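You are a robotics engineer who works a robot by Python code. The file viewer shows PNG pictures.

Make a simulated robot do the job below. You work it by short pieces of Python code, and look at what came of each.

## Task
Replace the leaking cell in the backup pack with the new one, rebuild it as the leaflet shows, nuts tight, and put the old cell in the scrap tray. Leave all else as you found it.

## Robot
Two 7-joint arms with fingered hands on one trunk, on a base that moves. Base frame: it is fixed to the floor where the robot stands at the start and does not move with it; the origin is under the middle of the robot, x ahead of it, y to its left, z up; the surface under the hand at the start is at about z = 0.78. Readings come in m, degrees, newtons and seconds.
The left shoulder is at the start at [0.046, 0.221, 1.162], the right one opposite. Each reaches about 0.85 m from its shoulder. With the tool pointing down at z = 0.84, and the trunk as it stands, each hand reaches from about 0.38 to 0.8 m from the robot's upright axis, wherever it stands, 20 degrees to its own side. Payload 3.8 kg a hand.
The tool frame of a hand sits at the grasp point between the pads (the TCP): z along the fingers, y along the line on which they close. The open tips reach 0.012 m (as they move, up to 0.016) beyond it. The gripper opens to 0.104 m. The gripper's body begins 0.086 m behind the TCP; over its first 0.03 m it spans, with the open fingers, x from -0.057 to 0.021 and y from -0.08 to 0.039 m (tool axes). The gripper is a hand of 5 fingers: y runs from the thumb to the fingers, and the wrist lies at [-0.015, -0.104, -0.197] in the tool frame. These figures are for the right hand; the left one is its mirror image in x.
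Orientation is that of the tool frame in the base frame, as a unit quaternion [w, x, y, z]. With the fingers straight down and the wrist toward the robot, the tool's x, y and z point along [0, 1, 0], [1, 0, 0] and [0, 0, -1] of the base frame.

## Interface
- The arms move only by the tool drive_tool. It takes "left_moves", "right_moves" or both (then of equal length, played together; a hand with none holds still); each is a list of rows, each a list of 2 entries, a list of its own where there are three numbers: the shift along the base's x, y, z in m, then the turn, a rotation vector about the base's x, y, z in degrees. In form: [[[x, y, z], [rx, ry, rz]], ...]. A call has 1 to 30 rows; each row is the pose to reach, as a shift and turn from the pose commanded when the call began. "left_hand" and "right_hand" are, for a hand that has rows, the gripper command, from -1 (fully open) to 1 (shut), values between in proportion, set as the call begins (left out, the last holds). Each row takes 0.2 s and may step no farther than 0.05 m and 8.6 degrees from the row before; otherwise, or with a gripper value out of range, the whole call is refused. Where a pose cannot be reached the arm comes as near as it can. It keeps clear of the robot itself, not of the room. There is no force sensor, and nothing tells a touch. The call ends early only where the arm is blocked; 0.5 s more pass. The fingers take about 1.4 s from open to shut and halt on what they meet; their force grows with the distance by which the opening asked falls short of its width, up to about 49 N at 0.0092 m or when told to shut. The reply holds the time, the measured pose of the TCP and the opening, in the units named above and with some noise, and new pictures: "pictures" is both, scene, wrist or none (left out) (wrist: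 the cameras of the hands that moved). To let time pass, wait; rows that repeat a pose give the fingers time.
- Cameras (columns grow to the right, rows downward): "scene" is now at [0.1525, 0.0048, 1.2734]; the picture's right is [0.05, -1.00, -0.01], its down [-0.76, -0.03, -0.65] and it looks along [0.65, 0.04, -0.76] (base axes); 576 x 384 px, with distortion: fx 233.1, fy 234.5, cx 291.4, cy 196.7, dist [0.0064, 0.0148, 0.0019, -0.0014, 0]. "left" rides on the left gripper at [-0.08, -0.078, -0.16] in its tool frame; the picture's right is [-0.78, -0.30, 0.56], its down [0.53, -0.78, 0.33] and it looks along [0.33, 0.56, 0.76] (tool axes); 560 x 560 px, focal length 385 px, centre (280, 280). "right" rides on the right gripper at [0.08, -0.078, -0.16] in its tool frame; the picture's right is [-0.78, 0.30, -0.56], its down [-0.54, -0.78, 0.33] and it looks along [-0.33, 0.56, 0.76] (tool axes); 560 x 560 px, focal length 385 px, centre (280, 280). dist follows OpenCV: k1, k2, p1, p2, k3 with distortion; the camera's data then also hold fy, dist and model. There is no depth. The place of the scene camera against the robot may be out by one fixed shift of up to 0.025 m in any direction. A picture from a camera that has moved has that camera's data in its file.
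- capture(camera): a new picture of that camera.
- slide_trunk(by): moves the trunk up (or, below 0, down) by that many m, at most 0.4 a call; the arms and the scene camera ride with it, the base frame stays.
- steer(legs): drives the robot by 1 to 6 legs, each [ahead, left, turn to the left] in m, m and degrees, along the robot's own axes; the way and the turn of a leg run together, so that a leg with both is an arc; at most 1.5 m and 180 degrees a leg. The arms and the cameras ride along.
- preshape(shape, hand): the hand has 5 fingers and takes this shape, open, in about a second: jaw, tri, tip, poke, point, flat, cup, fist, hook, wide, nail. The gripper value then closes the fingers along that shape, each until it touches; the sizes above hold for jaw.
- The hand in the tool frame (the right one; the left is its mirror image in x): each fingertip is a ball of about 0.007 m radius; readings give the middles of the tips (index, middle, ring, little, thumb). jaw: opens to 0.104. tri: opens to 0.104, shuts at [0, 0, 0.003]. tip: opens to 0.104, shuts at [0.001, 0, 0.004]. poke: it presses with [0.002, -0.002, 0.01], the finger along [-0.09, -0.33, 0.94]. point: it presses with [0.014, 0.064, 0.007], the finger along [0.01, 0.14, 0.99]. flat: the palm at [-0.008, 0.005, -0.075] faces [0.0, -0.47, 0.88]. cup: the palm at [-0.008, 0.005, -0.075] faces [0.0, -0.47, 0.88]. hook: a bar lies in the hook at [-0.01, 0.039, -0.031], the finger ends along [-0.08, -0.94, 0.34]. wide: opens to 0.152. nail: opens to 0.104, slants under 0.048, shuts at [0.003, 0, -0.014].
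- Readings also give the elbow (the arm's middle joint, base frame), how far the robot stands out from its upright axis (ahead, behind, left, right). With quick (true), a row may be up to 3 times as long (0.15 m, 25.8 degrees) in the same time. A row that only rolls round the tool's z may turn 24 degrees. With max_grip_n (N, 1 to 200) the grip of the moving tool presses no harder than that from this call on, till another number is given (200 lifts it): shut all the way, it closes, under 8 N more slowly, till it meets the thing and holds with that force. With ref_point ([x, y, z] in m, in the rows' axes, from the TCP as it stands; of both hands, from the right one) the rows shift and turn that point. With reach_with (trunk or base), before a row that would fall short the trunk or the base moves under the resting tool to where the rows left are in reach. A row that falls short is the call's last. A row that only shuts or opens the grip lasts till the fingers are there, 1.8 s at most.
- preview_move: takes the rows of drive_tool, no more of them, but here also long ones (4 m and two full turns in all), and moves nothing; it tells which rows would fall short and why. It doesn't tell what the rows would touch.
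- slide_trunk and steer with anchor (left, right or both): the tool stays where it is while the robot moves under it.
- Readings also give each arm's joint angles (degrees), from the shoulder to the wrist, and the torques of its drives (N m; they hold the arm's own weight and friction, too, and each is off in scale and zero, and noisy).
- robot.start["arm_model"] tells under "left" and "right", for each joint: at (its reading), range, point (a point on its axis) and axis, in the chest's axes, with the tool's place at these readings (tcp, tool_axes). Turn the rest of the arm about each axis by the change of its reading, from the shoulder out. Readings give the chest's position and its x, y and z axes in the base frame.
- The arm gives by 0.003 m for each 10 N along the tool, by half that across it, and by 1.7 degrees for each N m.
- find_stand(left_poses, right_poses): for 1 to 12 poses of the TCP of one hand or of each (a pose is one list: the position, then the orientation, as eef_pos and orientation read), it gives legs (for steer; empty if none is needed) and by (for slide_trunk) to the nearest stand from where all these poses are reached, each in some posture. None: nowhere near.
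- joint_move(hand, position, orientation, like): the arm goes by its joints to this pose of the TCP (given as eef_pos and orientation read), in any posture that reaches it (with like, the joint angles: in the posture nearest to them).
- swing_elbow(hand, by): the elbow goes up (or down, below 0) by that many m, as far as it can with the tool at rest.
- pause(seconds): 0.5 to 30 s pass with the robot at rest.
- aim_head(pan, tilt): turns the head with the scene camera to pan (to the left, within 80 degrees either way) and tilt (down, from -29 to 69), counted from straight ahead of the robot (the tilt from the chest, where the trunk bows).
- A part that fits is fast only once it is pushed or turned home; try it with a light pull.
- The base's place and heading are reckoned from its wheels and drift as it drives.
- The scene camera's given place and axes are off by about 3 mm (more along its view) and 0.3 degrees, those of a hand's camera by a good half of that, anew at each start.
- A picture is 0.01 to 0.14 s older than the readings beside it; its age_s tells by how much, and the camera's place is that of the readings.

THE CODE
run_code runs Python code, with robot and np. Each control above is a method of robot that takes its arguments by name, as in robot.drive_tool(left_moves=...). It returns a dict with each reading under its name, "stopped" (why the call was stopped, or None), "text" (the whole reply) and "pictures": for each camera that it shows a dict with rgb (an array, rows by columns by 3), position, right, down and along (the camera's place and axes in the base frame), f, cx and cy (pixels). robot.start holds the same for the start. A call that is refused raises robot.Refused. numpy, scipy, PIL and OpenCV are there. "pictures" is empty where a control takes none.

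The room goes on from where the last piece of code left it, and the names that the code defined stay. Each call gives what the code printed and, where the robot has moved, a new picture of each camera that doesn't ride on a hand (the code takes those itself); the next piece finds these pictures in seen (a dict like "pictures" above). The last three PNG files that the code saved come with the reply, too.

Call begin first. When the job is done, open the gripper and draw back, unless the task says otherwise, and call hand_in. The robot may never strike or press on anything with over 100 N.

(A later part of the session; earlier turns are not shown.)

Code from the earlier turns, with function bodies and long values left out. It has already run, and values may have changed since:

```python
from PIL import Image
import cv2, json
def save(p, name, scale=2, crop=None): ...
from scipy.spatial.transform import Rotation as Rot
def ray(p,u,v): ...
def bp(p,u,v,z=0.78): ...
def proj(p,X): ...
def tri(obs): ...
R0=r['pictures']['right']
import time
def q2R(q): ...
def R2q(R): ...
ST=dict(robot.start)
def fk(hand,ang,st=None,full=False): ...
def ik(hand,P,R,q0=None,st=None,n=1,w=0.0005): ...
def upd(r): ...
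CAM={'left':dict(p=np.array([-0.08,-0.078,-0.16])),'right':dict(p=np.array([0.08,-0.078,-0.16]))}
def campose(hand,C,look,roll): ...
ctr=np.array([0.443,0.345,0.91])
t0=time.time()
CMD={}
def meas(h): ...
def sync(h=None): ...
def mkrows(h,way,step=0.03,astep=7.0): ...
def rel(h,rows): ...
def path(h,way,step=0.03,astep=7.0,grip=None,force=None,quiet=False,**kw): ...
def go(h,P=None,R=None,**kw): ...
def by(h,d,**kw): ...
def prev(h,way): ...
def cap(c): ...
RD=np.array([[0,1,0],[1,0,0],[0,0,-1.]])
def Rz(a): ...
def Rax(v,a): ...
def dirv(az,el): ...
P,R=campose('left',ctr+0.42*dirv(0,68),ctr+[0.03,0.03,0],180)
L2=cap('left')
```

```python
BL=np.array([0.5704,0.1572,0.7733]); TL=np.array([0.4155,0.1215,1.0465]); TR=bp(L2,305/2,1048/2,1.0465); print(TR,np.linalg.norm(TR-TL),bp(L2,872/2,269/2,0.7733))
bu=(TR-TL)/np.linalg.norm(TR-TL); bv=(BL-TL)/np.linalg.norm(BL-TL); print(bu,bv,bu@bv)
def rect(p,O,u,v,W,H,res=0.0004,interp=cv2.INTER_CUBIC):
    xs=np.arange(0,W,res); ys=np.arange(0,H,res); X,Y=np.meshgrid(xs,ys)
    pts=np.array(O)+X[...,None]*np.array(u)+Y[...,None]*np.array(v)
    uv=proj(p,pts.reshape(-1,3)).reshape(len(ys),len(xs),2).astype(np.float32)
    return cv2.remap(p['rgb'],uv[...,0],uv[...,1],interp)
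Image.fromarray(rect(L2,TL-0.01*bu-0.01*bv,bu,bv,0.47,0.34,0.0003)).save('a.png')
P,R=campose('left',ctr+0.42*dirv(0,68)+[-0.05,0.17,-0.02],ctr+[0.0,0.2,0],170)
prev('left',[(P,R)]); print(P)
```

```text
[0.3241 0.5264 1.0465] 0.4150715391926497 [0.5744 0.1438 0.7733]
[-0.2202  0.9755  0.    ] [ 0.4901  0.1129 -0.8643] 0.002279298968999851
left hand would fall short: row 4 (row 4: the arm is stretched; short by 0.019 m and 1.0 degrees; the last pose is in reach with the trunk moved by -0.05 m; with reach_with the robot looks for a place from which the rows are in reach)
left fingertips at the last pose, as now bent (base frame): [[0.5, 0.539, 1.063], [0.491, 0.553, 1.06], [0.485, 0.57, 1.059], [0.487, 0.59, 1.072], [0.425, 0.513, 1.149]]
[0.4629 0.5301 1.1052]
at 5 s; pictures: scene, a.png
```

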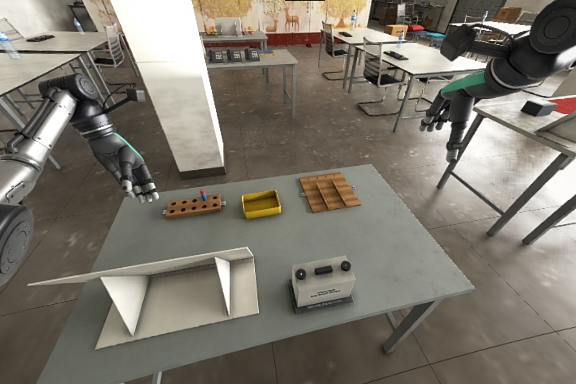

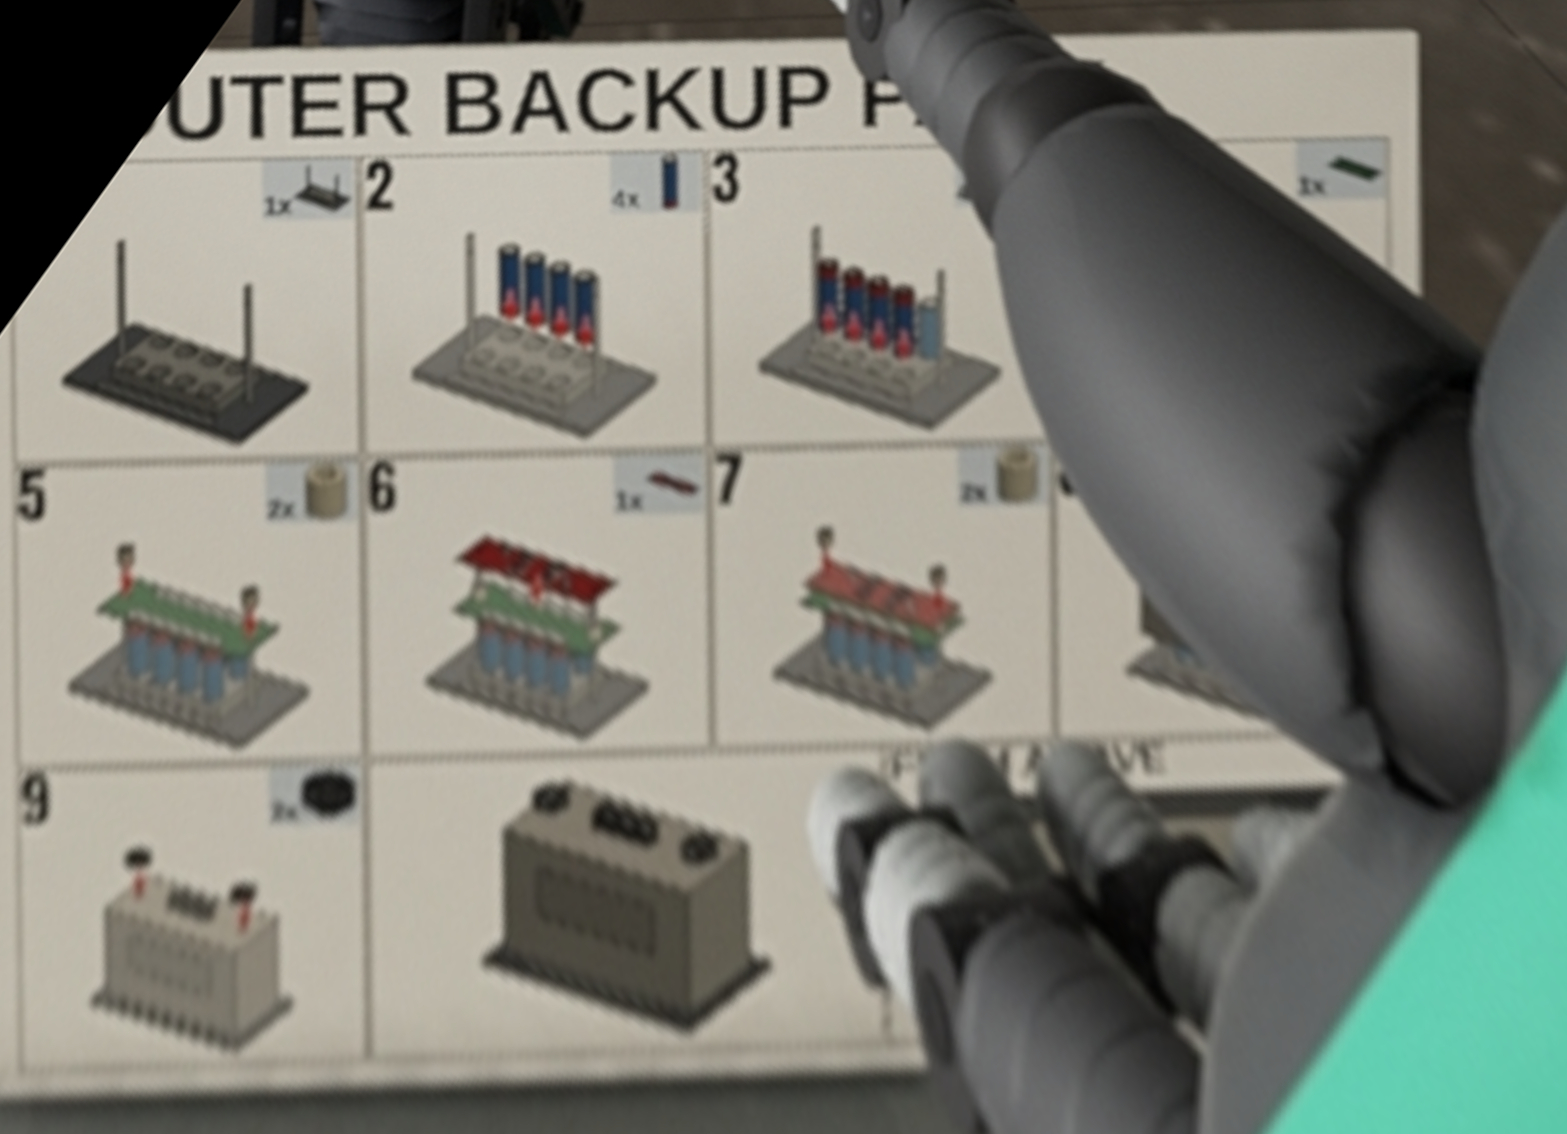

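```python
P,R=campose('left',ctr+0.42*dirv(0,68)+[-0.05,0.17,-0.0],ctr+[0.02,0.24,0],150)
prev('left',[(P,R)]); print(P)
go('left',P,R)
L3=cap('left'); save(L3,'l.png',2)
Image.fromarray(rect(L3,TL-0.03*bu-0.01*bv,bu,bv,0.47,0.34,0.0003)).save('a.png')
```

```text
left hand would fall short: row 4 (row 4: the arm is stretched; short by 0.031 m and 2.0 degrees; no clear posture reaches the last pose from here; it does with the base 0.1 m ahead and 0.0 to the left; it does with the tool turned by [7.0, -13.0, 1.0] degrees about the base axes; with reach_with the robot looks for a place from which the rows are in reach)
left fingertips at the last pose, as now bent (base frame): [[0.515, 0.56, 1.084], [0.507, 0.575, 1.081], [0.502, 0.591, 1.082], [0.504, 0.611, 1.096], [0.433, 0.532, 1.163]]
[0.4745 0.5499 1.1226]
left at [0.4773 0.5245 1.1256] err [  2.7857 -25.4241   2.9813] aerr [-0.9  0.6 -0.5] w 0.1037 q [81.1, 37.6, -24.0, 9.0, 33.9, -98.4, -6.6]
at 7 s; pictures: scene, l.png, a.png
```

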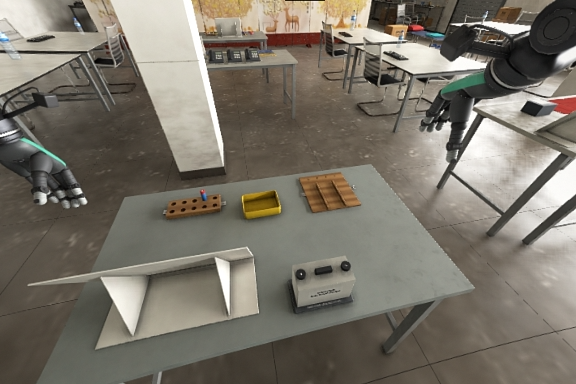

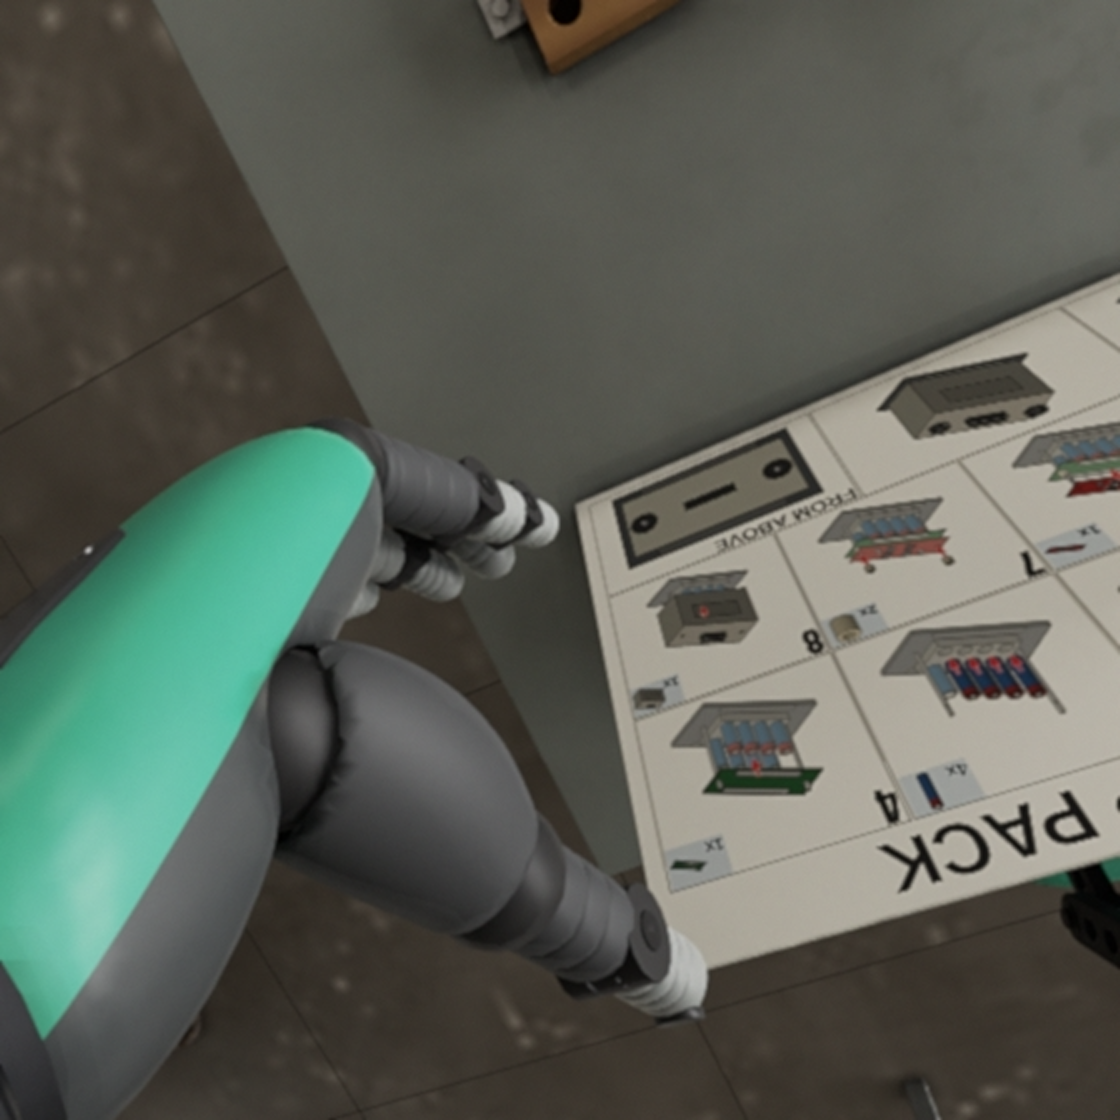

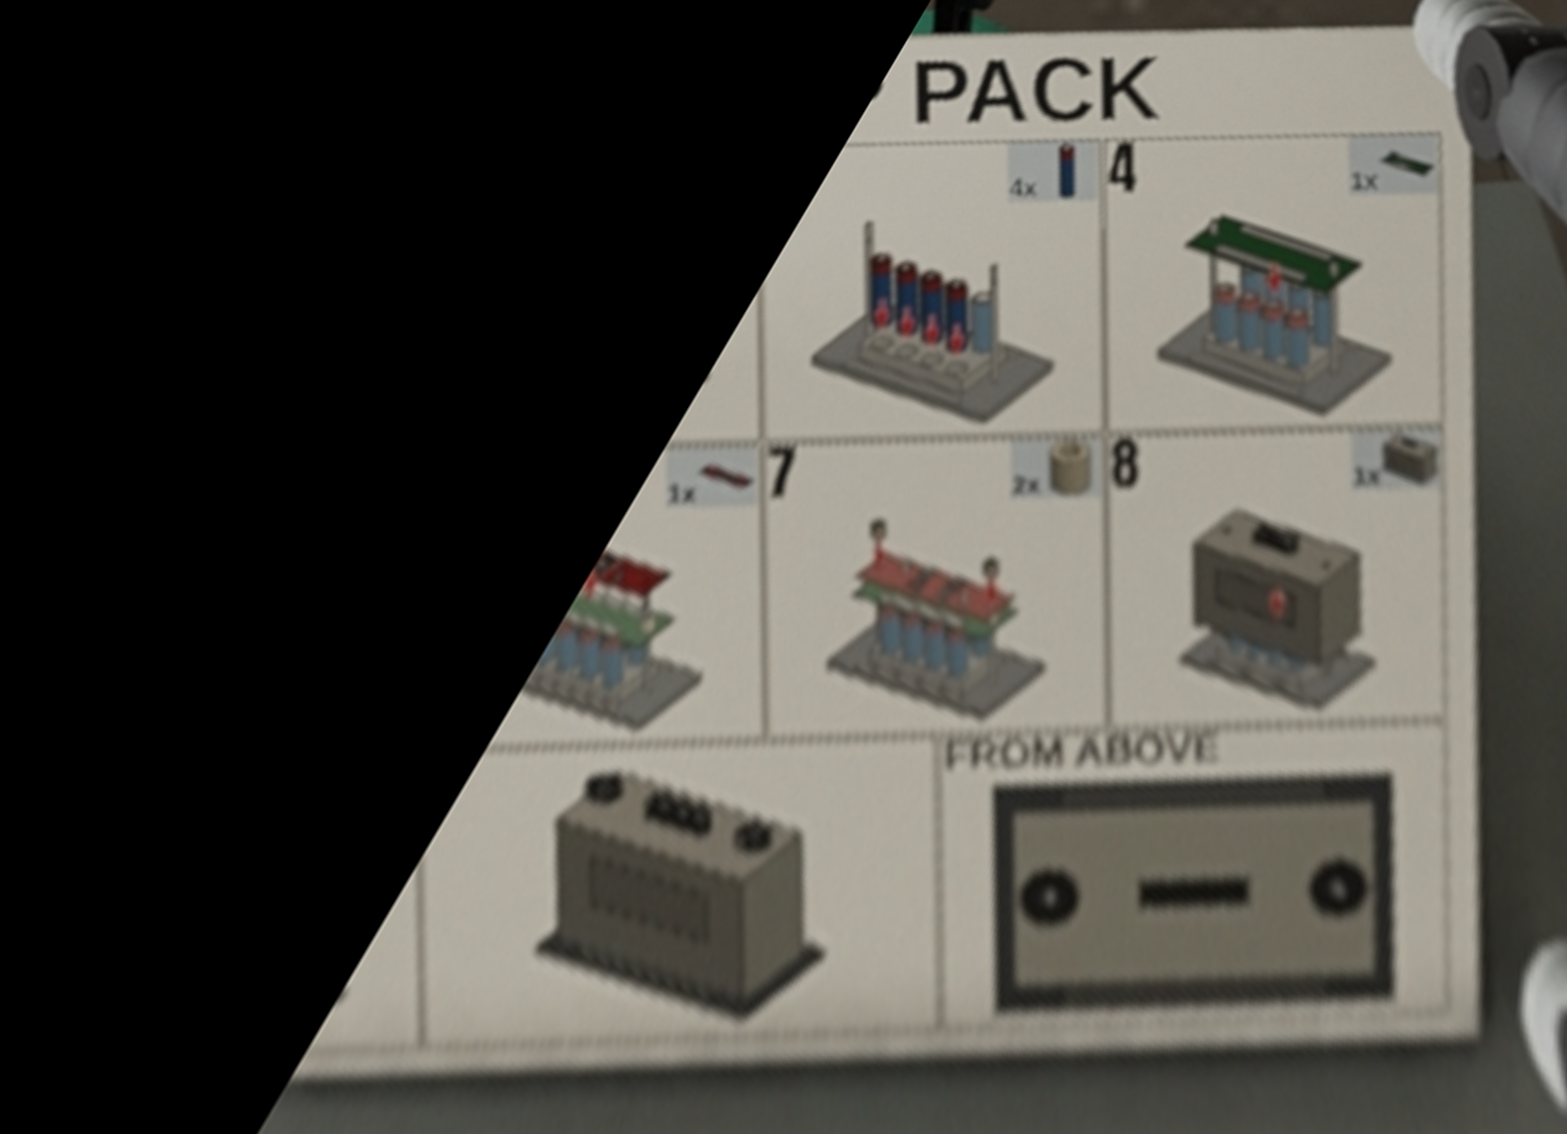

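```python
sync()
go('left',[0.50,0.36,1.25],RD)
go('right',[0.42,-0.19,1.03],RD)
R1=cap('right'); save(R1,'r.png',2)
go('right',[0.52,-0.19,1.03],RD)
R2=cap('right'); save(R2,'r2.png',2)
```

```text
left at [0.4996 0.357  1.2512] err [-0.4 -3.   1.2] aerr [0.2 0.2 0.2] w 0.1037 q [38.6, 47.5, -4.8, 105.7, 48.1, -98.8, 14.9]
right at [ 0.4178 -0.1902  1.0298] err [-2.2 -0.2 -0.2] aerr [-0.  0.  0.] w 0.1039 q [18.7, 53.8, -39.0, 125.9, 24.2, -74.9, 53.4]
right at [ 0.52   -0.1898  1.0311] err [0.  0.2 1.1] aerr [-0.  -0.2 -0. ] w 0.1039 q [31.9, 41.3, -40.9, 104.1, 27.2, -72.5, 42.0]
at 14 s; pictures: scene, r.png, r2.png
```

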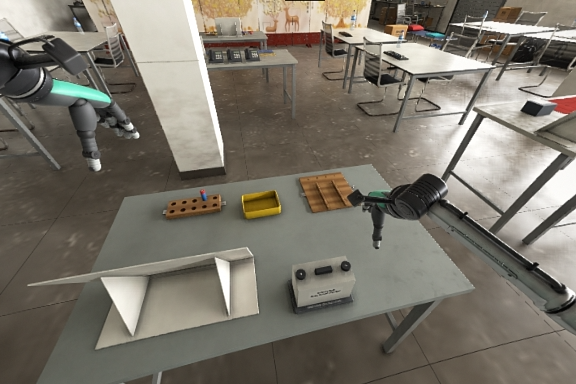

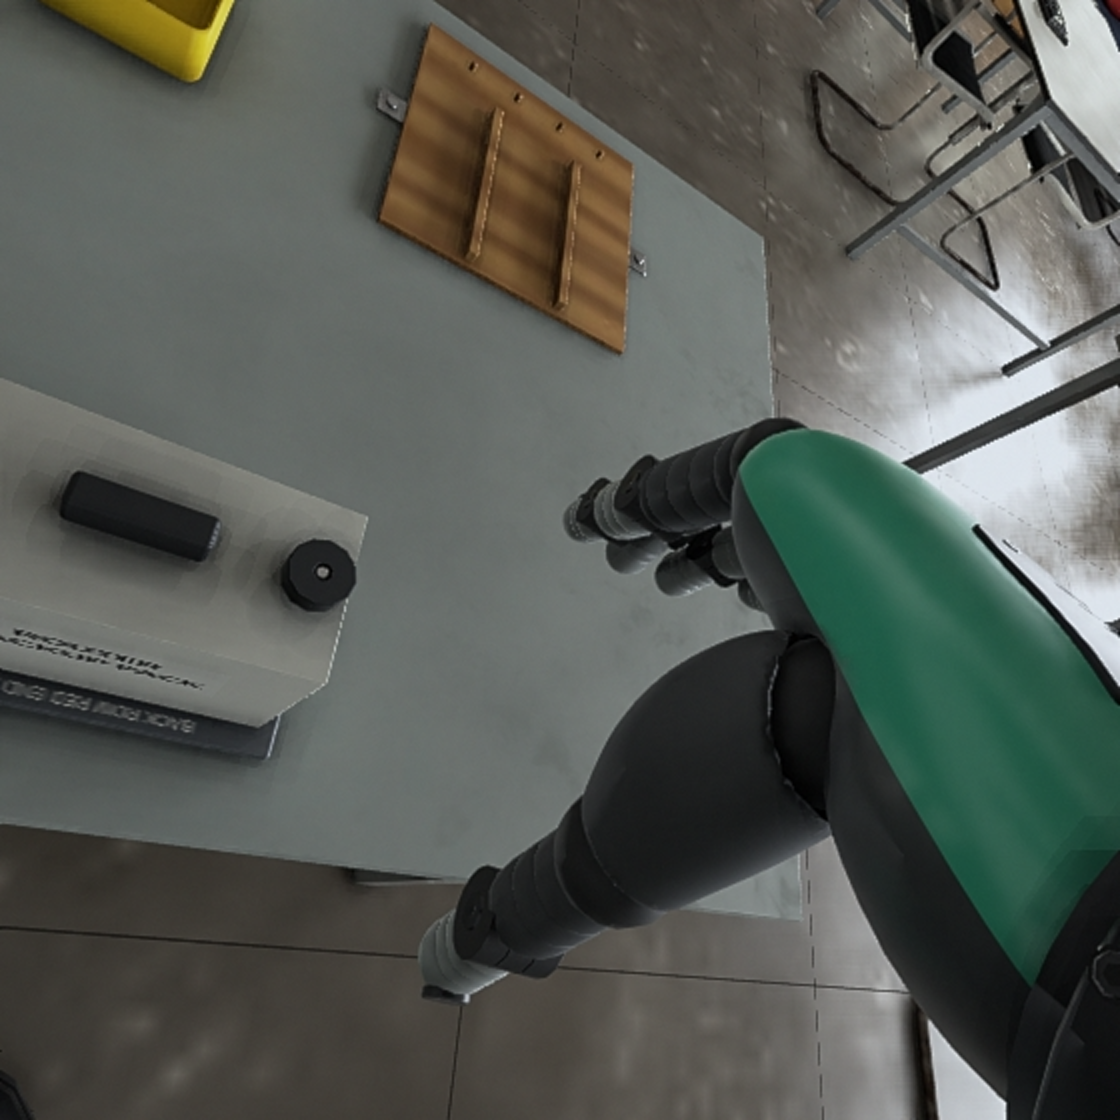

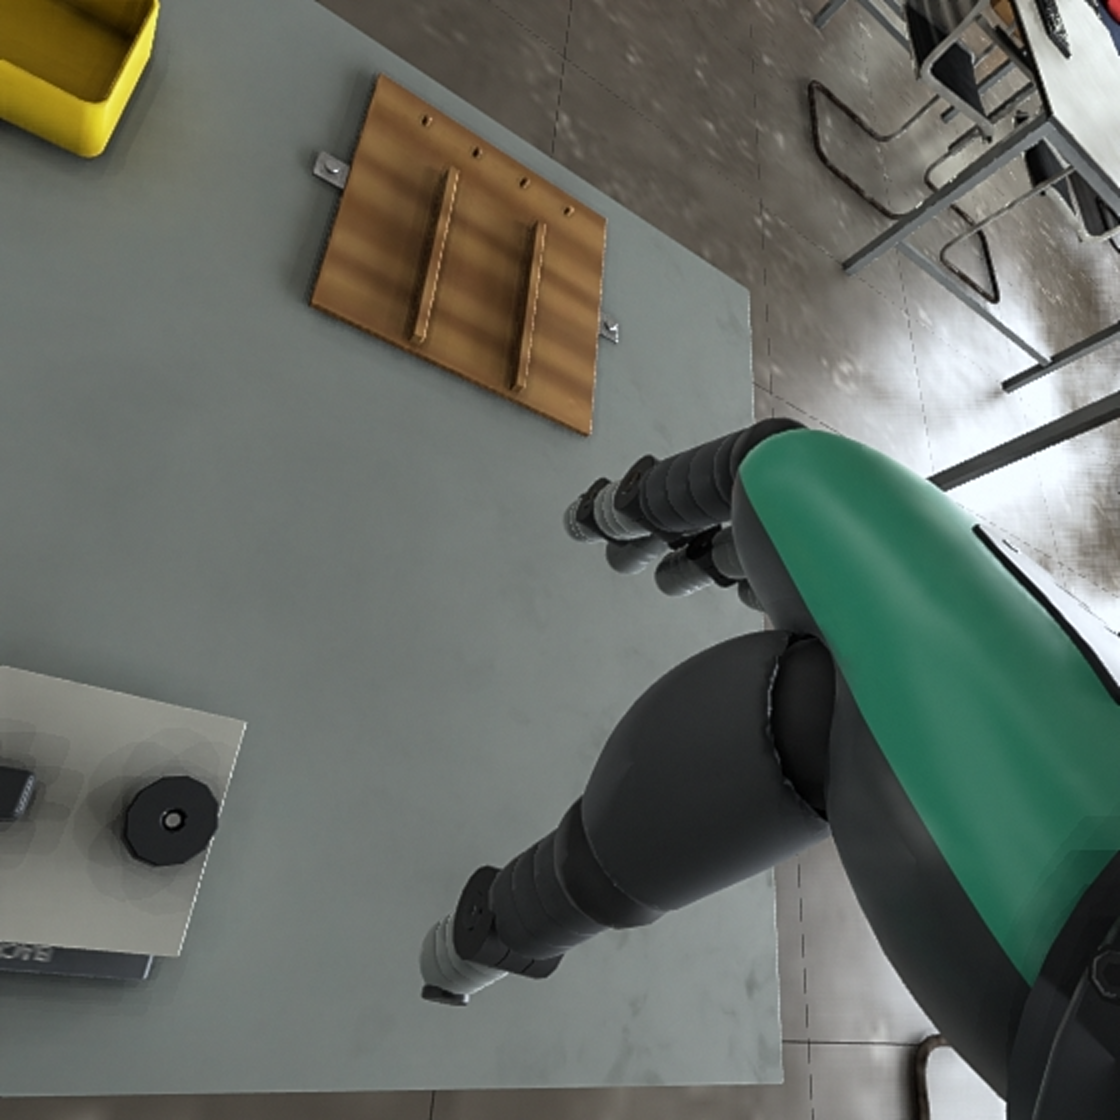

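```python
print('rodR',tri([(R1,323/2,572/2),(R2,173/2,820/2)]))
print('cover FR',tri([(R1,367/2,516/2),(R2,246/2,722/2)]))
print('cover NR',tri([(R1,328/2,680/2),(R2,180/2,955/2)]))
print('base NR',tri([(R1,269/2,757/2),(R2,147/2,979/2)]))
print('table NR',tri([(R0,656/2,1065/2),(R1,801/2,919/2),(R2,783/2,1082/2)]))
print('table FR',tri([(R0,670/2,270/2),(R1,764/2,237/2),(R2,750/2,289/2)]))
for n,o in dict(r1n=[(R0,289,315),(R1,472,257),(R2,419,341)],r1f=[(R0,342,142),(R1,499,109),(R2,453,169)],r2n=[(R0,402,363),(R1,562,305),(R2,519,387)],r2f=[(R0,437,198),(R1,576,163),(R2,541,222)],peg1=[(R0,316,90),(R1,473,63),(R2,428,117)],peg4=[(R0,473,186),(R1,602,152),(R2,571,208)]).items():
    print(n,tri([(p,u/2,v/2) for p,u,v in o]))
RP=Rz(13)@RD
def pose(P,R): return [float(x) for x in P]+R2q(R)
for n,ps in dict(rail_near=[[0.86,-0.16,0.81]],rail_far=[[0.94,-0.14,0.81]],tray=[[0.8,0.15,0.83]],rack=[[0.84,0.41,0.83]],both=[[0.94,-0.14,0.81],[0.433,-0.005,0.85],[0.464,-0.13,0.85]]).items():
    print(n,robot.find_stand(right_poses=[pose(p,RP) for p in ps])['text'])
```

```text
rodR (array([ 0.4785, -0.1416,  0.9071]), array([0.0001, 0.0001]))
cover FR (array([ 0.5193, -0.1474,  0.8929]), array([0.0002, 0.0002]))
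cover NR (array([ 0.4457, -0.1659,  0.8953]), array([0.0001, 0.0001]))
base NR (array([ 0.4347, -0.1783,  0.7891]), array([0.0003, 0.0003]))
table NR (array([ 0.5   , -0.5693,  0.7799]), array([0.0006, 0.0005, 0.0009]))
table FR (array([ 1.1548, -0.3777,  0.7905]), array([0.0013, 0.0014, 0.0013]))
r1n (array([ 0.814 , -0.1312,  0.7952]), array([0.0003, 0.0008, 0.0011]))
r1f (array([ 0.9782, -0.0847,  0.7972]), array([0.0008, 0.0002, 0.0008]))
r2n (array([ 0.8388, -0.2074,  0.7941]), array([0.0004, 0.0004, 0.    ]))
r2f (array([ 1.0013, -0.1616,  0.7955]), array([0.001 , 0.001 , 0.0009]))
peg1 (array([ 1.0115, -0.0468,  0.7929]), array([0.0009, 0.0011, 0.0016]))
peg4 (array([ 1.0473, -0.1779,  0.7933]), array([0.0003, 0.0007, 0.0009]))
rail_near legs: [[0.15, 0.0, 0.0], [0.0, 0.0, 15.0]]
by: -0.3
rail_far legs: [[0.225, -0.075, 0.0], [0.0, 0.0, 15.0]]
by: -0.3
tray legs: [[0.15, 0.075, 0.0], [0.0, 0.0, 15.0]]
by: -0.3
rack legs: [[0.075, 0.225, 0.0], [0.0, 0.0, 60.0]]
by: -0.3
both legs: [[0.225, -0.3, 0.0], [0.0, 0.0, 30.0]]
by: -0.3
at 14 s; pictures: scene
```

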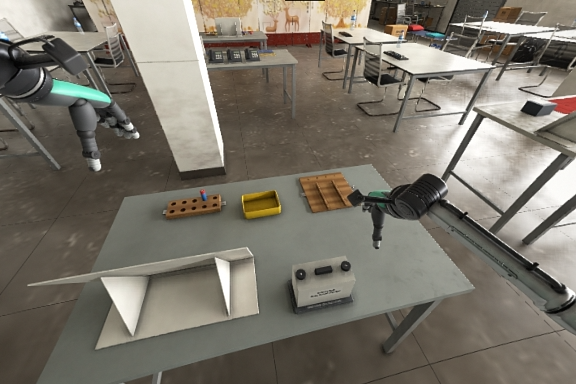

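```python
go('right',[0.45,-0.25,1.12],RD)
a=upd(robot.aim_head(pan=-78,tilt=50))['pictures']['scene']
b=upd(robot.aim_head(pan=78,tilt=50))['pictures']['scene']
c=upd(robot.aim_head(pan=0,tilt=69))['pictures']['scene']
save(a,'a.png',2); save(b,'b.png',2); save(c,'c.png',2)
```

```text
right at [ 0.4497 -0.2503  1.1204] err [-0.3 -0.3  0.4] aerr [-0.  -0.2 -0. ] w 0.1039 q [25.7, 61.9, -28.0, 124.8, 43.0, -77.5, 44.6]
at 22 s; pictures: scene, a.png, b.png, c.png
```

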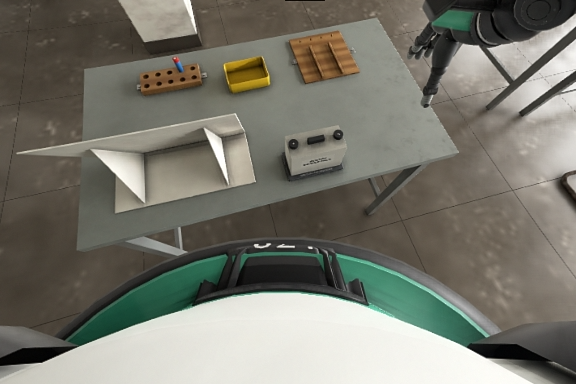

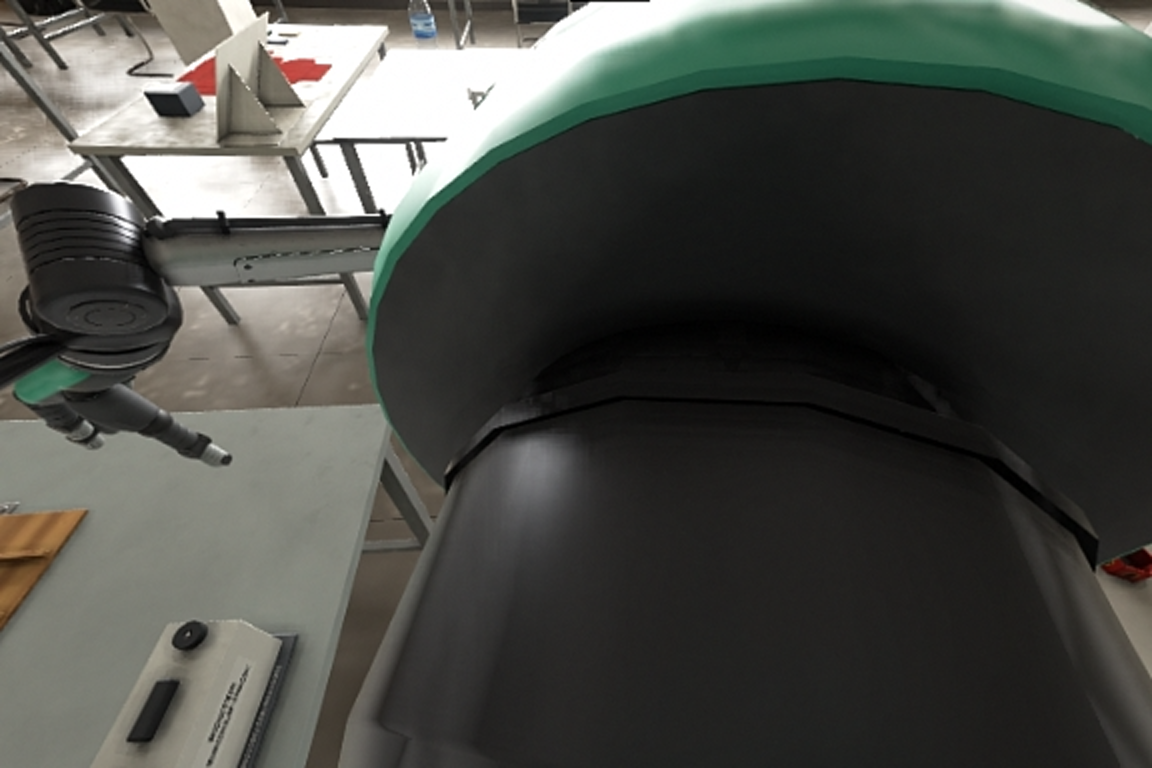

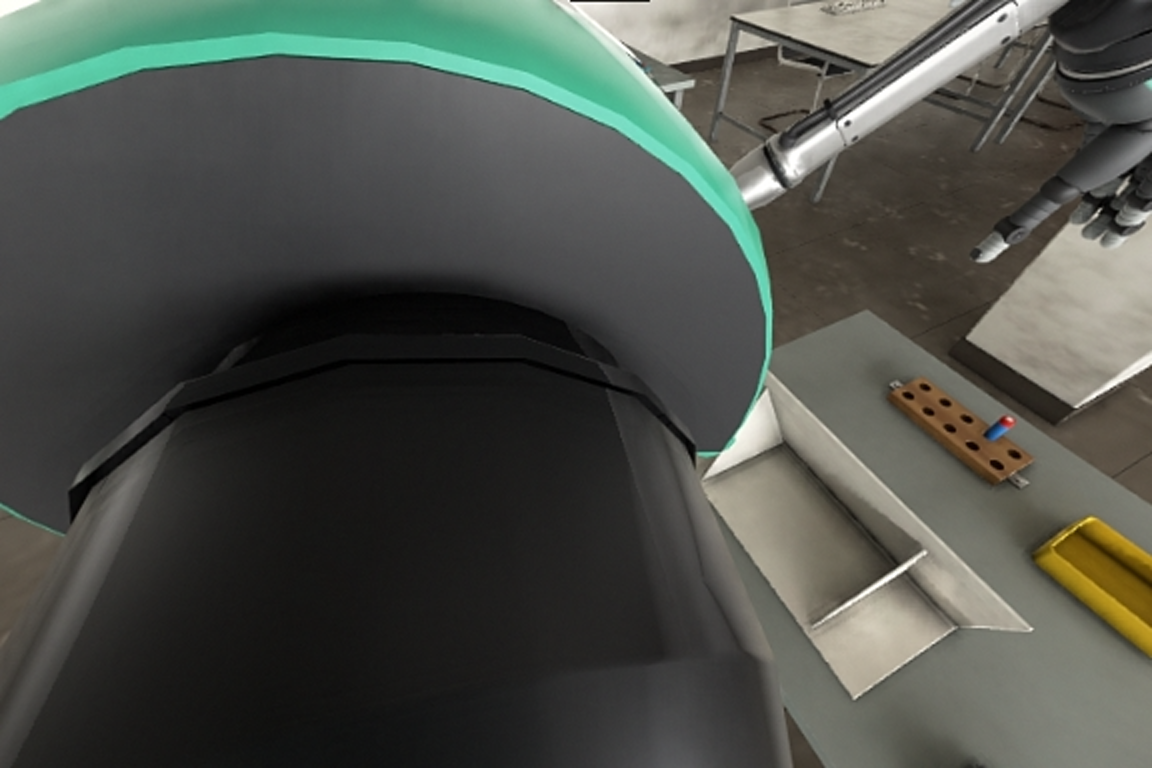

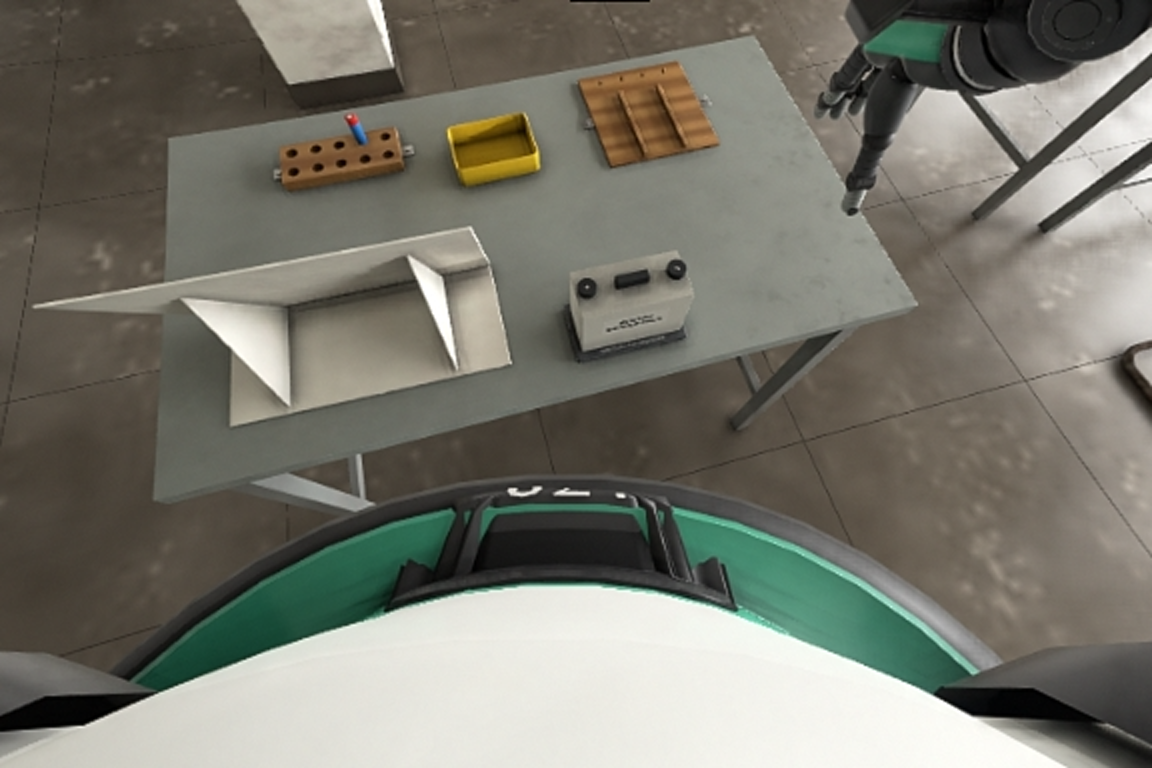

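```python
upd(robot.aim_head(pan=0,tilt=50))
TN=np.array([np.cos(np.radians(16.3)),np.sin(np.radians(16.3)),0]); TM=np.array([-TN[1],TN[0],0])
def fake(n,m,cz,head=16.3):
    tilt=np.interp(cz,[1.167,1.368],[7.2,0.1]); cx=np.interp(cz,[1.167,1.368],[0.0064,-0.0287])
    Rb=Rz(head); C=Rb@Rax([0,1,0],tilt)
    return {'chest axes':C.T,'chest position':n*TN+m*TM+Rb@np.array([cx,0,cz]),'right_joint angles':[32,41,-41,104,27,-72,42],'left_joint angles':[32,41,-41,104,27,-72,42]}
def yawrange(h,P,st):
    res=[]
    b0=ik(h,P,Rz(16.3)@RD,st=st)[0]
    for sg in (-1,1):
        q=b0[1]; a=0
        while abs(a)<200:
            b=ik(h,P,Rz(16.3+a+sg*20)@RD,q0=q,st=st)[0]
            if b[0]>0.001: break
            q=b[1]; a+=sg*20
        res.append(a)
    return res
nutR=np.array([0.4785,-0.1416,0.90]); nutL=nutR+np.array([-0.0305,0.126,0])
for n,m,cz in [(-0.03,-0.17,1.3),(-0.03,-0.17,1.2),(-0.08,-0.12,1.25),(0.03,-0.17,1.3)]:
    st=fake(n,m,cz); print(n,m,cz,yawrange('right',nutR,st),yawrange('right',nutL,st))
```

```text
-0.03 -0.17 1.3 [-80, 200] [-60, 160]
-0.03 -0.17 1.2 [-60, 200] [-40, 200]
-0.08 -0.12 1.25 [-80, 200] [-60, 160]
0.03 -0.17 1.3 [-80, 200] [-60, 200]
at 23 s; pictures: scene
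```

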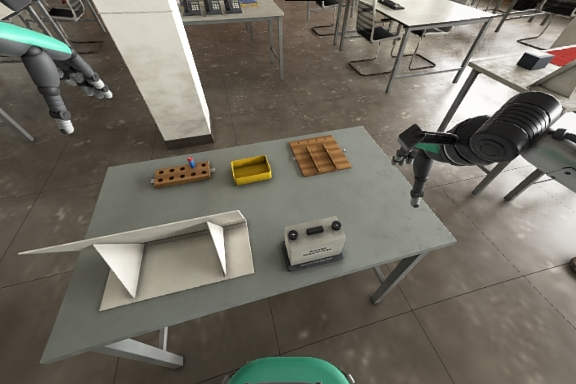

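```python
r=upd(robot.steer(legs=[[0.03,-0.145,0],[0,0,16]])); sync(); print(r['text'])
```

```text
clock: 25.8
left_eef_pos: [0.4126, 0.3344, 1.251]
left_orientation: [-0.004, 0.6, 0.8, 0.0]
left_width: 0.1037
left_shape: jaw
left_fingertips: [[-0.006, 0.0576, 0.0033], [0.011, 0.0585, 0.0037], [0.0283, 0.0596, 0.0002], [0.0427, 0.0569, -0.0192], [-0.0003, -0.0596, 0.0024]]
left_joint angles: [38.4, 47.6, -4.7, 105.8, 48.0, -98.7, 14.9]
left_joint torques: [8.49, 2.74, 2.58, 4.87, -0.38, 0.71, 0.18]
left_elbow: [0.0591, 0.3131, 1.2286]
right_eef_pos: [0.5329, -0.2648, 1.1202]
right_orientation: [0.001, 0.601, 0.799, 0.002]
right_width: 0.1039
right_shape: jaw
right_fingertips: [[0.0062, 0.0581, 0.0025], [-0.0109, 0.0587, 0.0045], [-0.0281, 0.0591, 0.0005], [-0.0426, 0.0565, -0.0186], [0.0004, -0.0591, 0.0023]]
right_joint angles: [25.9, 61.7, -28.1, 124.6, 43.1, -77.7, 44.4]
right_joint torques: [9.65, 9.78, 8.14, 2.44, -0.42, 0.44, 0.02]
right_elbow: [0.2562, -0.5731, 1.2447]
trunk travel left (down, up): [-0.439, 0.017]
robot x, y, heading: [0.0289, -0.1446, 16.1]
stands out: [0.577, 0.336, 0.509, 0.552]
chest position: [0.0023, -0.1568, 1.3694]
chest axes: [[0.961, 0.2766, -0.0015], [-0.2766, 0.961, 0.0008], [0.0016, -0.0003, 1.0]]
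head pan, tilt: [0.0, 50.0]
at 26 s; pictures: scene
```

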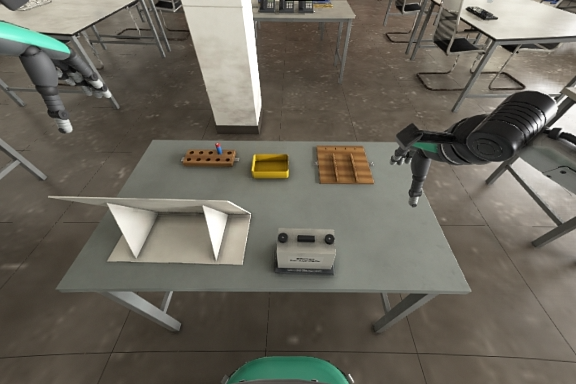

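```python
go('left',[0.36,0.25,1.30],None)
r=upd(robot.slide_trunk(by=-0.09)); sync(); print(ST['chest position'],ST['left_elbow'],ST['left_eef_pos'],ST['right_eef_pos'])
RP=Rz(14)@RD
go('right',[0.50,-0.13,0.99],RP)
ps=[cap('right') for i in range(5)]
for p in ps: print(p['position'],p['along'],p['age_s'])
rs=[robot.pause(seconds=0.5) for i in range(4)]
for r in rs: print(r['right_eef_pos'],r['right_orientation'],r['right_joint angles'],r['right_joint torques'])
save(ps[-1],'r.png',2)
```

```text
left at [0.3593 0.2512 1.2992] err [-0.7  1.2 -0.8] aerr [0. 0. 0.] w 0.1037 q [44.3, 61.4, -12.8, 123.6, 63.5, -102.1, 35.9]
[0.0099, -0.1533, 1.2782] [0.0307, 0.3465, 1.1956] [0.359, 0.2505, 1.2115] [0.5318, -0.2627, 1.0325]
right at [ 0.5016 -0.1308  0.9878] err [ 1.6 -0.8 -2.2] aerr [-0.1 -0.1 -0.2] w 0.1039 q [31.6, 34.0, -41.8, 120.8, 18.4, -92.3, 51.2]
[ 0.4086 -0.0704  1.1474] [ 0.6209 -0.1946 -0.7593] 0.107
[ 0.4086 -0.0704  1.1474] [ 0.6209 -0.1946 -0.7593] 0.107
[ 0.4086 -0.0704  1.1474] [ 0.6209 -0.1946 -0.7593] 0.107
[ 0.4086 -0.0704  1.1474] [ 0.6209 -0.1946 -0.7593] 0.107
[ 0.4086 -0.0704  1.1474] [ 0.6209 -0.1946 -0.7593] 0.107
[0.5016, -0.1308, 0.9878] [0.001, 0.616, 0.788, 0.0] [31.5, 34.1, -41.7, 120.8, 18.4, -92.2, 51.1] [11.45, 2.88, 5.96, 3.68, -0.53, 0.35, -0.02]
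[0.5016, -0.1311, 0.9877] [0.001, 0.616, 0.788, 0.0] [31.5, 34.1, -41.7, 120.8, 18.4, -92.2, 51.1] [11.89, 2.49, 5.95, 3.58, -0.54, 0.33, -0.01]
[0.5016, -0.1311, 0.9877] [0.001, 0.616, 0.788, 0.0] [31.5, 34.1, -41.7, 120.8, 18.4, -92.2, 51.1] [11.84, 2.06, 6.02, 3.6, -0.54, 0.33, 0.0]
[0.5016, -0.1311, 0.9877] [0.001, 0.616, 0.788, 0.0] [31.5, 34.1, -41.7, 120.8, 18.4, -92.2, 51.1] [11.89, 1.9, 5.98, 3.61, -0.54, 0.32, 0.0]
at 32 s; pictures: scene, r.png
```

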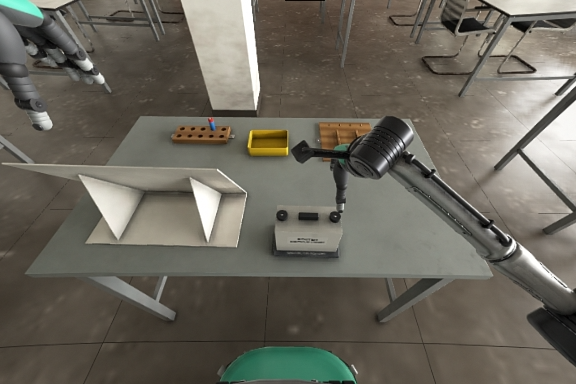

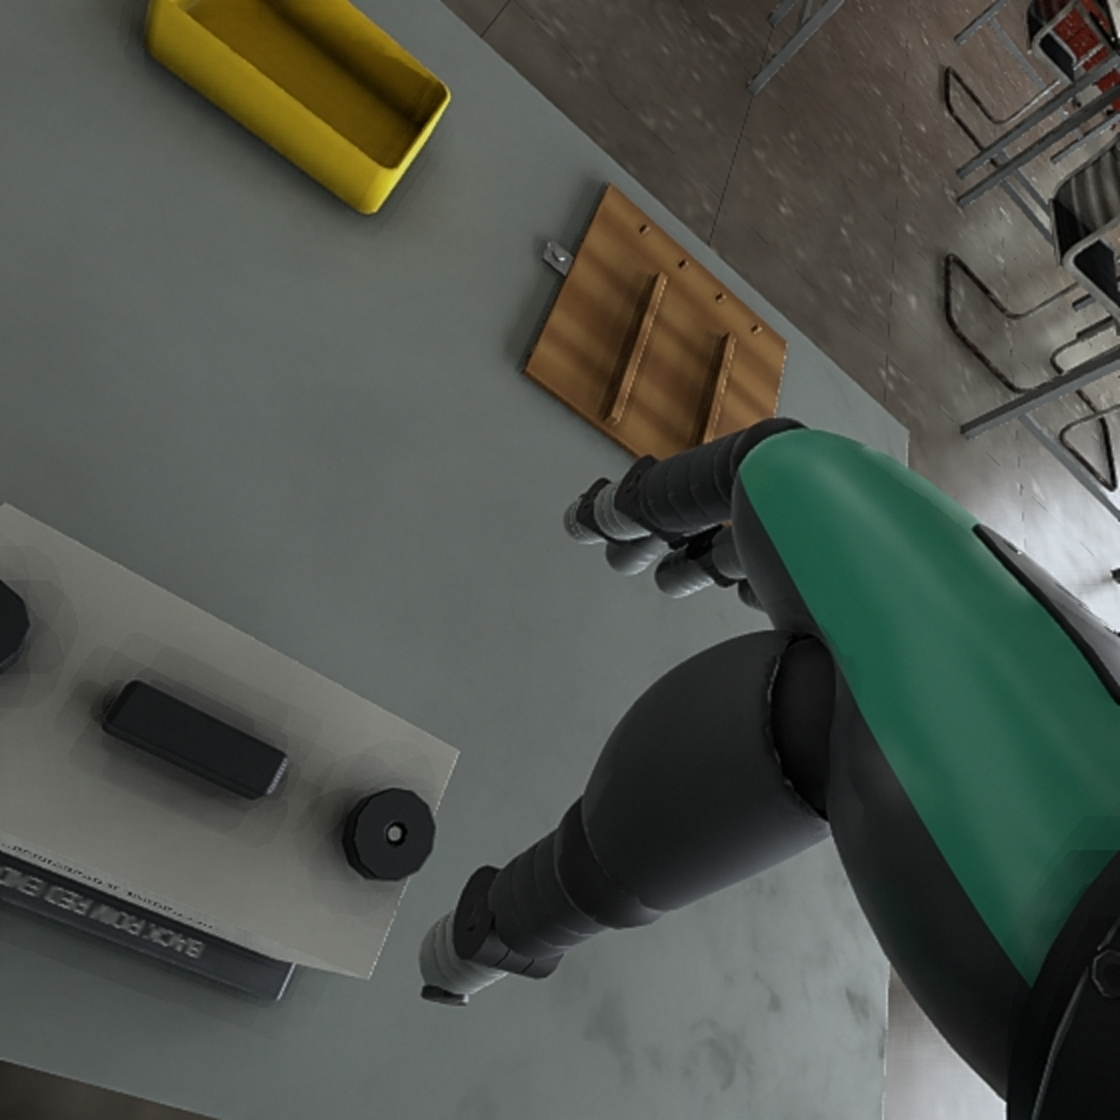

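```python
def fine(h,P=None,R=None,n=2,tol=0.0004,**kw):
    P=CMD[h][0].copy() if P is None else np.array(P,float); R=CMD[h][1] if R is None else R
    r=go(h,P,R,quiet=True,**kw)
    for i in range(n):
        if r.get('stopped'): break
        Pm,Rm=meas(h)
        if np.linalg.norm(Pm-P)<tol and np.degrees(Rot.from_matrix(Rm@R.T).magnitude())<0.25: break
        if np.linalg.norm(Pm-P)>0.01: print('far off!'); break
        sync(h); r=go(h,P,R,quiet=True)
    Pm,Rm=meas(h); print(h,'at',Pm,'err',((Pm-P)*1000).round(1),'aerr',np.degrees(Rot.from_matrix(Rm@R.T).as_rotvec()).round(1),'w',ST[h+'_width'],'q',ST[h+'_joint angles'])
    return r
pc=np.array([0.463,-0.079,0.907])
views=[]
def lookpose(h,R,target,off):
    # put the target at tool offset off
    return np.array(target)-R@np.array(off)
sync('right')
plan=[(14,0,0,[0.06,0.03,0.10]),(-25,0,0,[0.07,0.03,0.09]),(-25,0,0,[0.09,0.07,0.07]),(14,0,0,[0.06,0.09,0.06]),(14,15,0,[0.06,0.04,0.09]),(14,-15,0,[0.06,0.04,0.09]),(14,0,15,[0.07,0.04,0.10]),(14,0,-15,[0.06,0.04,0.10]),(55,0,0,[0.07,0.04,0.08]),(95,0,0,[0.07,0.04,0.07]),(95,0,0,[0.04,0.07,0.12]),(95,15,0,[0.07,0.04,0.09]),(135,0,0,[0.06,0.04,0.08]),(165,0,0,[0.05,0.04,0.07]),(95,0,0,[0.10,0.04,0.09]),(50,0,0,[0.05,0.07,0.12])]
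for yaw,tx,ty,off in plan:
    R=Rz(yaw)@RD@Rax([1,0,0],tx)@Rax([0,1,0],ty)
    P=lookpose('right',R,pc,off)
    r=go('right',P,R)
    if r.get('stopped'): break
    robot.pause(seconds=0.5)
    views.append(cap('right'))
def sheet(ims,name,cols=4,scale=1.0):
    ims=[cv2.resize(np.ascontiguousarray(i['rgb'] if isinstance(i,dict) else i),None,fx=scale,fy=scale,interpolation=cv2.INTER_CUBIC) for i in ims]
    h=max(i.shape[0] for i in ims); w=max(i.shape[1] for i in ims)
    rows=(len(ims)+cols-1)//cols; out=np.zeros((rows*h,cols*w,3),np.uint8)
    for k,i in enumerate(ims): out[(k//cols)*h:(k//cols)*h+i.shape[0],(k%cols)*w:(k%cols)*w+i.shape[1]]=i
    Image.fromarray(out).save(name)
sheet(views,'a.png',4,0.7)
```

```text
right at [ 0.4491 -0.1446  1.0066] err [ 0.6936 -0.1246 -0.4   ] aerr [ 0.  -0.2 -0.2] w 0.1039 q [27.4, 37.0, -41.0, 132.9, 17.7, -99.0, 54.8]
right at [ 0.4073 -0.1296  0.9968] err [ 1.0725  0.163  -0.2   ] aerr [ 0.2 -0.  -0.2] w 0.1039 q [74.6, 33.8, -90.4, 126.9, 44.0, -115.2, 127.6]
right at [ 0.3612 -0.1298  0.9782] err [-0.3228  1.1844  1.2   ] aerr [ 0.2 -0.1  0.1] w 0.1039 q [77.3, 30.5, -98.7, 131.1, 46.3, -115.4, 138.7]
right at [ 0.3885 -0.1576  0.9673] err [-1.6887  1.3907  0.3   ] aerr [-0.4 -0.1  0.4] w 0.1039 q [88.5, 52.6, -112.6, 140.9, 31.2, -80.9, 100.7]
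right at [ 0.4616 -0.1409  1.0043] err [-1.0278  0.0296  0.0139] aerr [0.1 0.3 0.2] w 0.1039 q [94.4, 48.5, -102.9, 119.3, 64.6, -73.9, 77.9]
right at [ 0.4156 -0.1511  0.9839] err [-1.8242  1.1001  0.3194] aerr [0.1 0.1 0.1] w 0.104 q [87.6, 51.9, -116.6, 142.8, 12.3, -86.0, 106.4]
right at [ 0.4457 -0.1796  0.9858] err [-1.1071 -0.2037  0.3248] aerr [-0.   0.2  0.1] w 0.104 q [94.3, 70.7, -114.5, 136.8, 36.2, -53.6, 92.4]
right at [ 0.4305 -0.1197  1.0184] err [-1.4475  0.0978 -0.7217] aerr [-0.2 -0.2 -0.1] w 0.104 q [99.3, 33.6, -109.2, 127.1, 50.3, -92.5, 94.3]
right at [ 0.4972 -0.1518  0.9863] err [-0.1976  0.1164 -0.7   ] aerr [0.1 0.2 0.4] w 0.104 q [99.8, 59.6, -116.0, 118.1, 65.9, -37.4, 30.6]
right at [ 0.5367 -0.1114  0.9751] err [ 0.4801  1.3469 -1.9   ] aerr [-0.2  0.1  0.3] w 0.104 q [89.8, 45.5, -104.1, 89.4, 117.0, -46.6, -49.6]
right at [ 0.5065 -0.1449  1.027 ] err [-2.4487  0.3474 -0.    ] aerr [-0.1 -0.   0. ] w 0.104 q [96.9, 55.4, -104.6, 101.6, 116.1, -49.9, -44.6]
right at [ 0.5317 -0.0868  1.0043] err [-2.3709  1.384   0.0139] aerr [0.2 0.1 0.2] w 0.104 q [99.4, 33.4, -109.3, 85.3, 110.6, -56.7, -34.5]
right at [ 0.5332 -0.065   0.9878] err [-0.5107 -0.1421  0.8   ] aerr [ 0.4 -0.1  0.3] w 0.104 q [85.8, 24.6, -96.3, 61.6, 127.2, -76.7, -90.1]
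right at [ 0.5139 -0.0406  0.9768] err [-0.678   0.4565 -0.2   ] aerr [-0.2  0.1  0. ] w 0.104 q [84.8, 7.7, -97.8, 42.1, 125.0, -95.2, -116.1]
right at [ 0.5653 -0.1085  0.9973] err [-0.8057  1.6322  0.3   ] aerr [0.1 0.1 0.3] w 0.104 q [89.8, 42.6, -100.7, 81.8, 119.8, -51.7, -53.0]
right at [ 0.4559 -0.1654  1.0272] err [-0.4071 -0.6375  0.2   ] aerr [-0.1  0.   0.1] w 0.104 q [106.3, 66.0, -116.6, 130.8, 61.4, -45.8, 42.1]
at 64 s; pictures: scene, a.png
```

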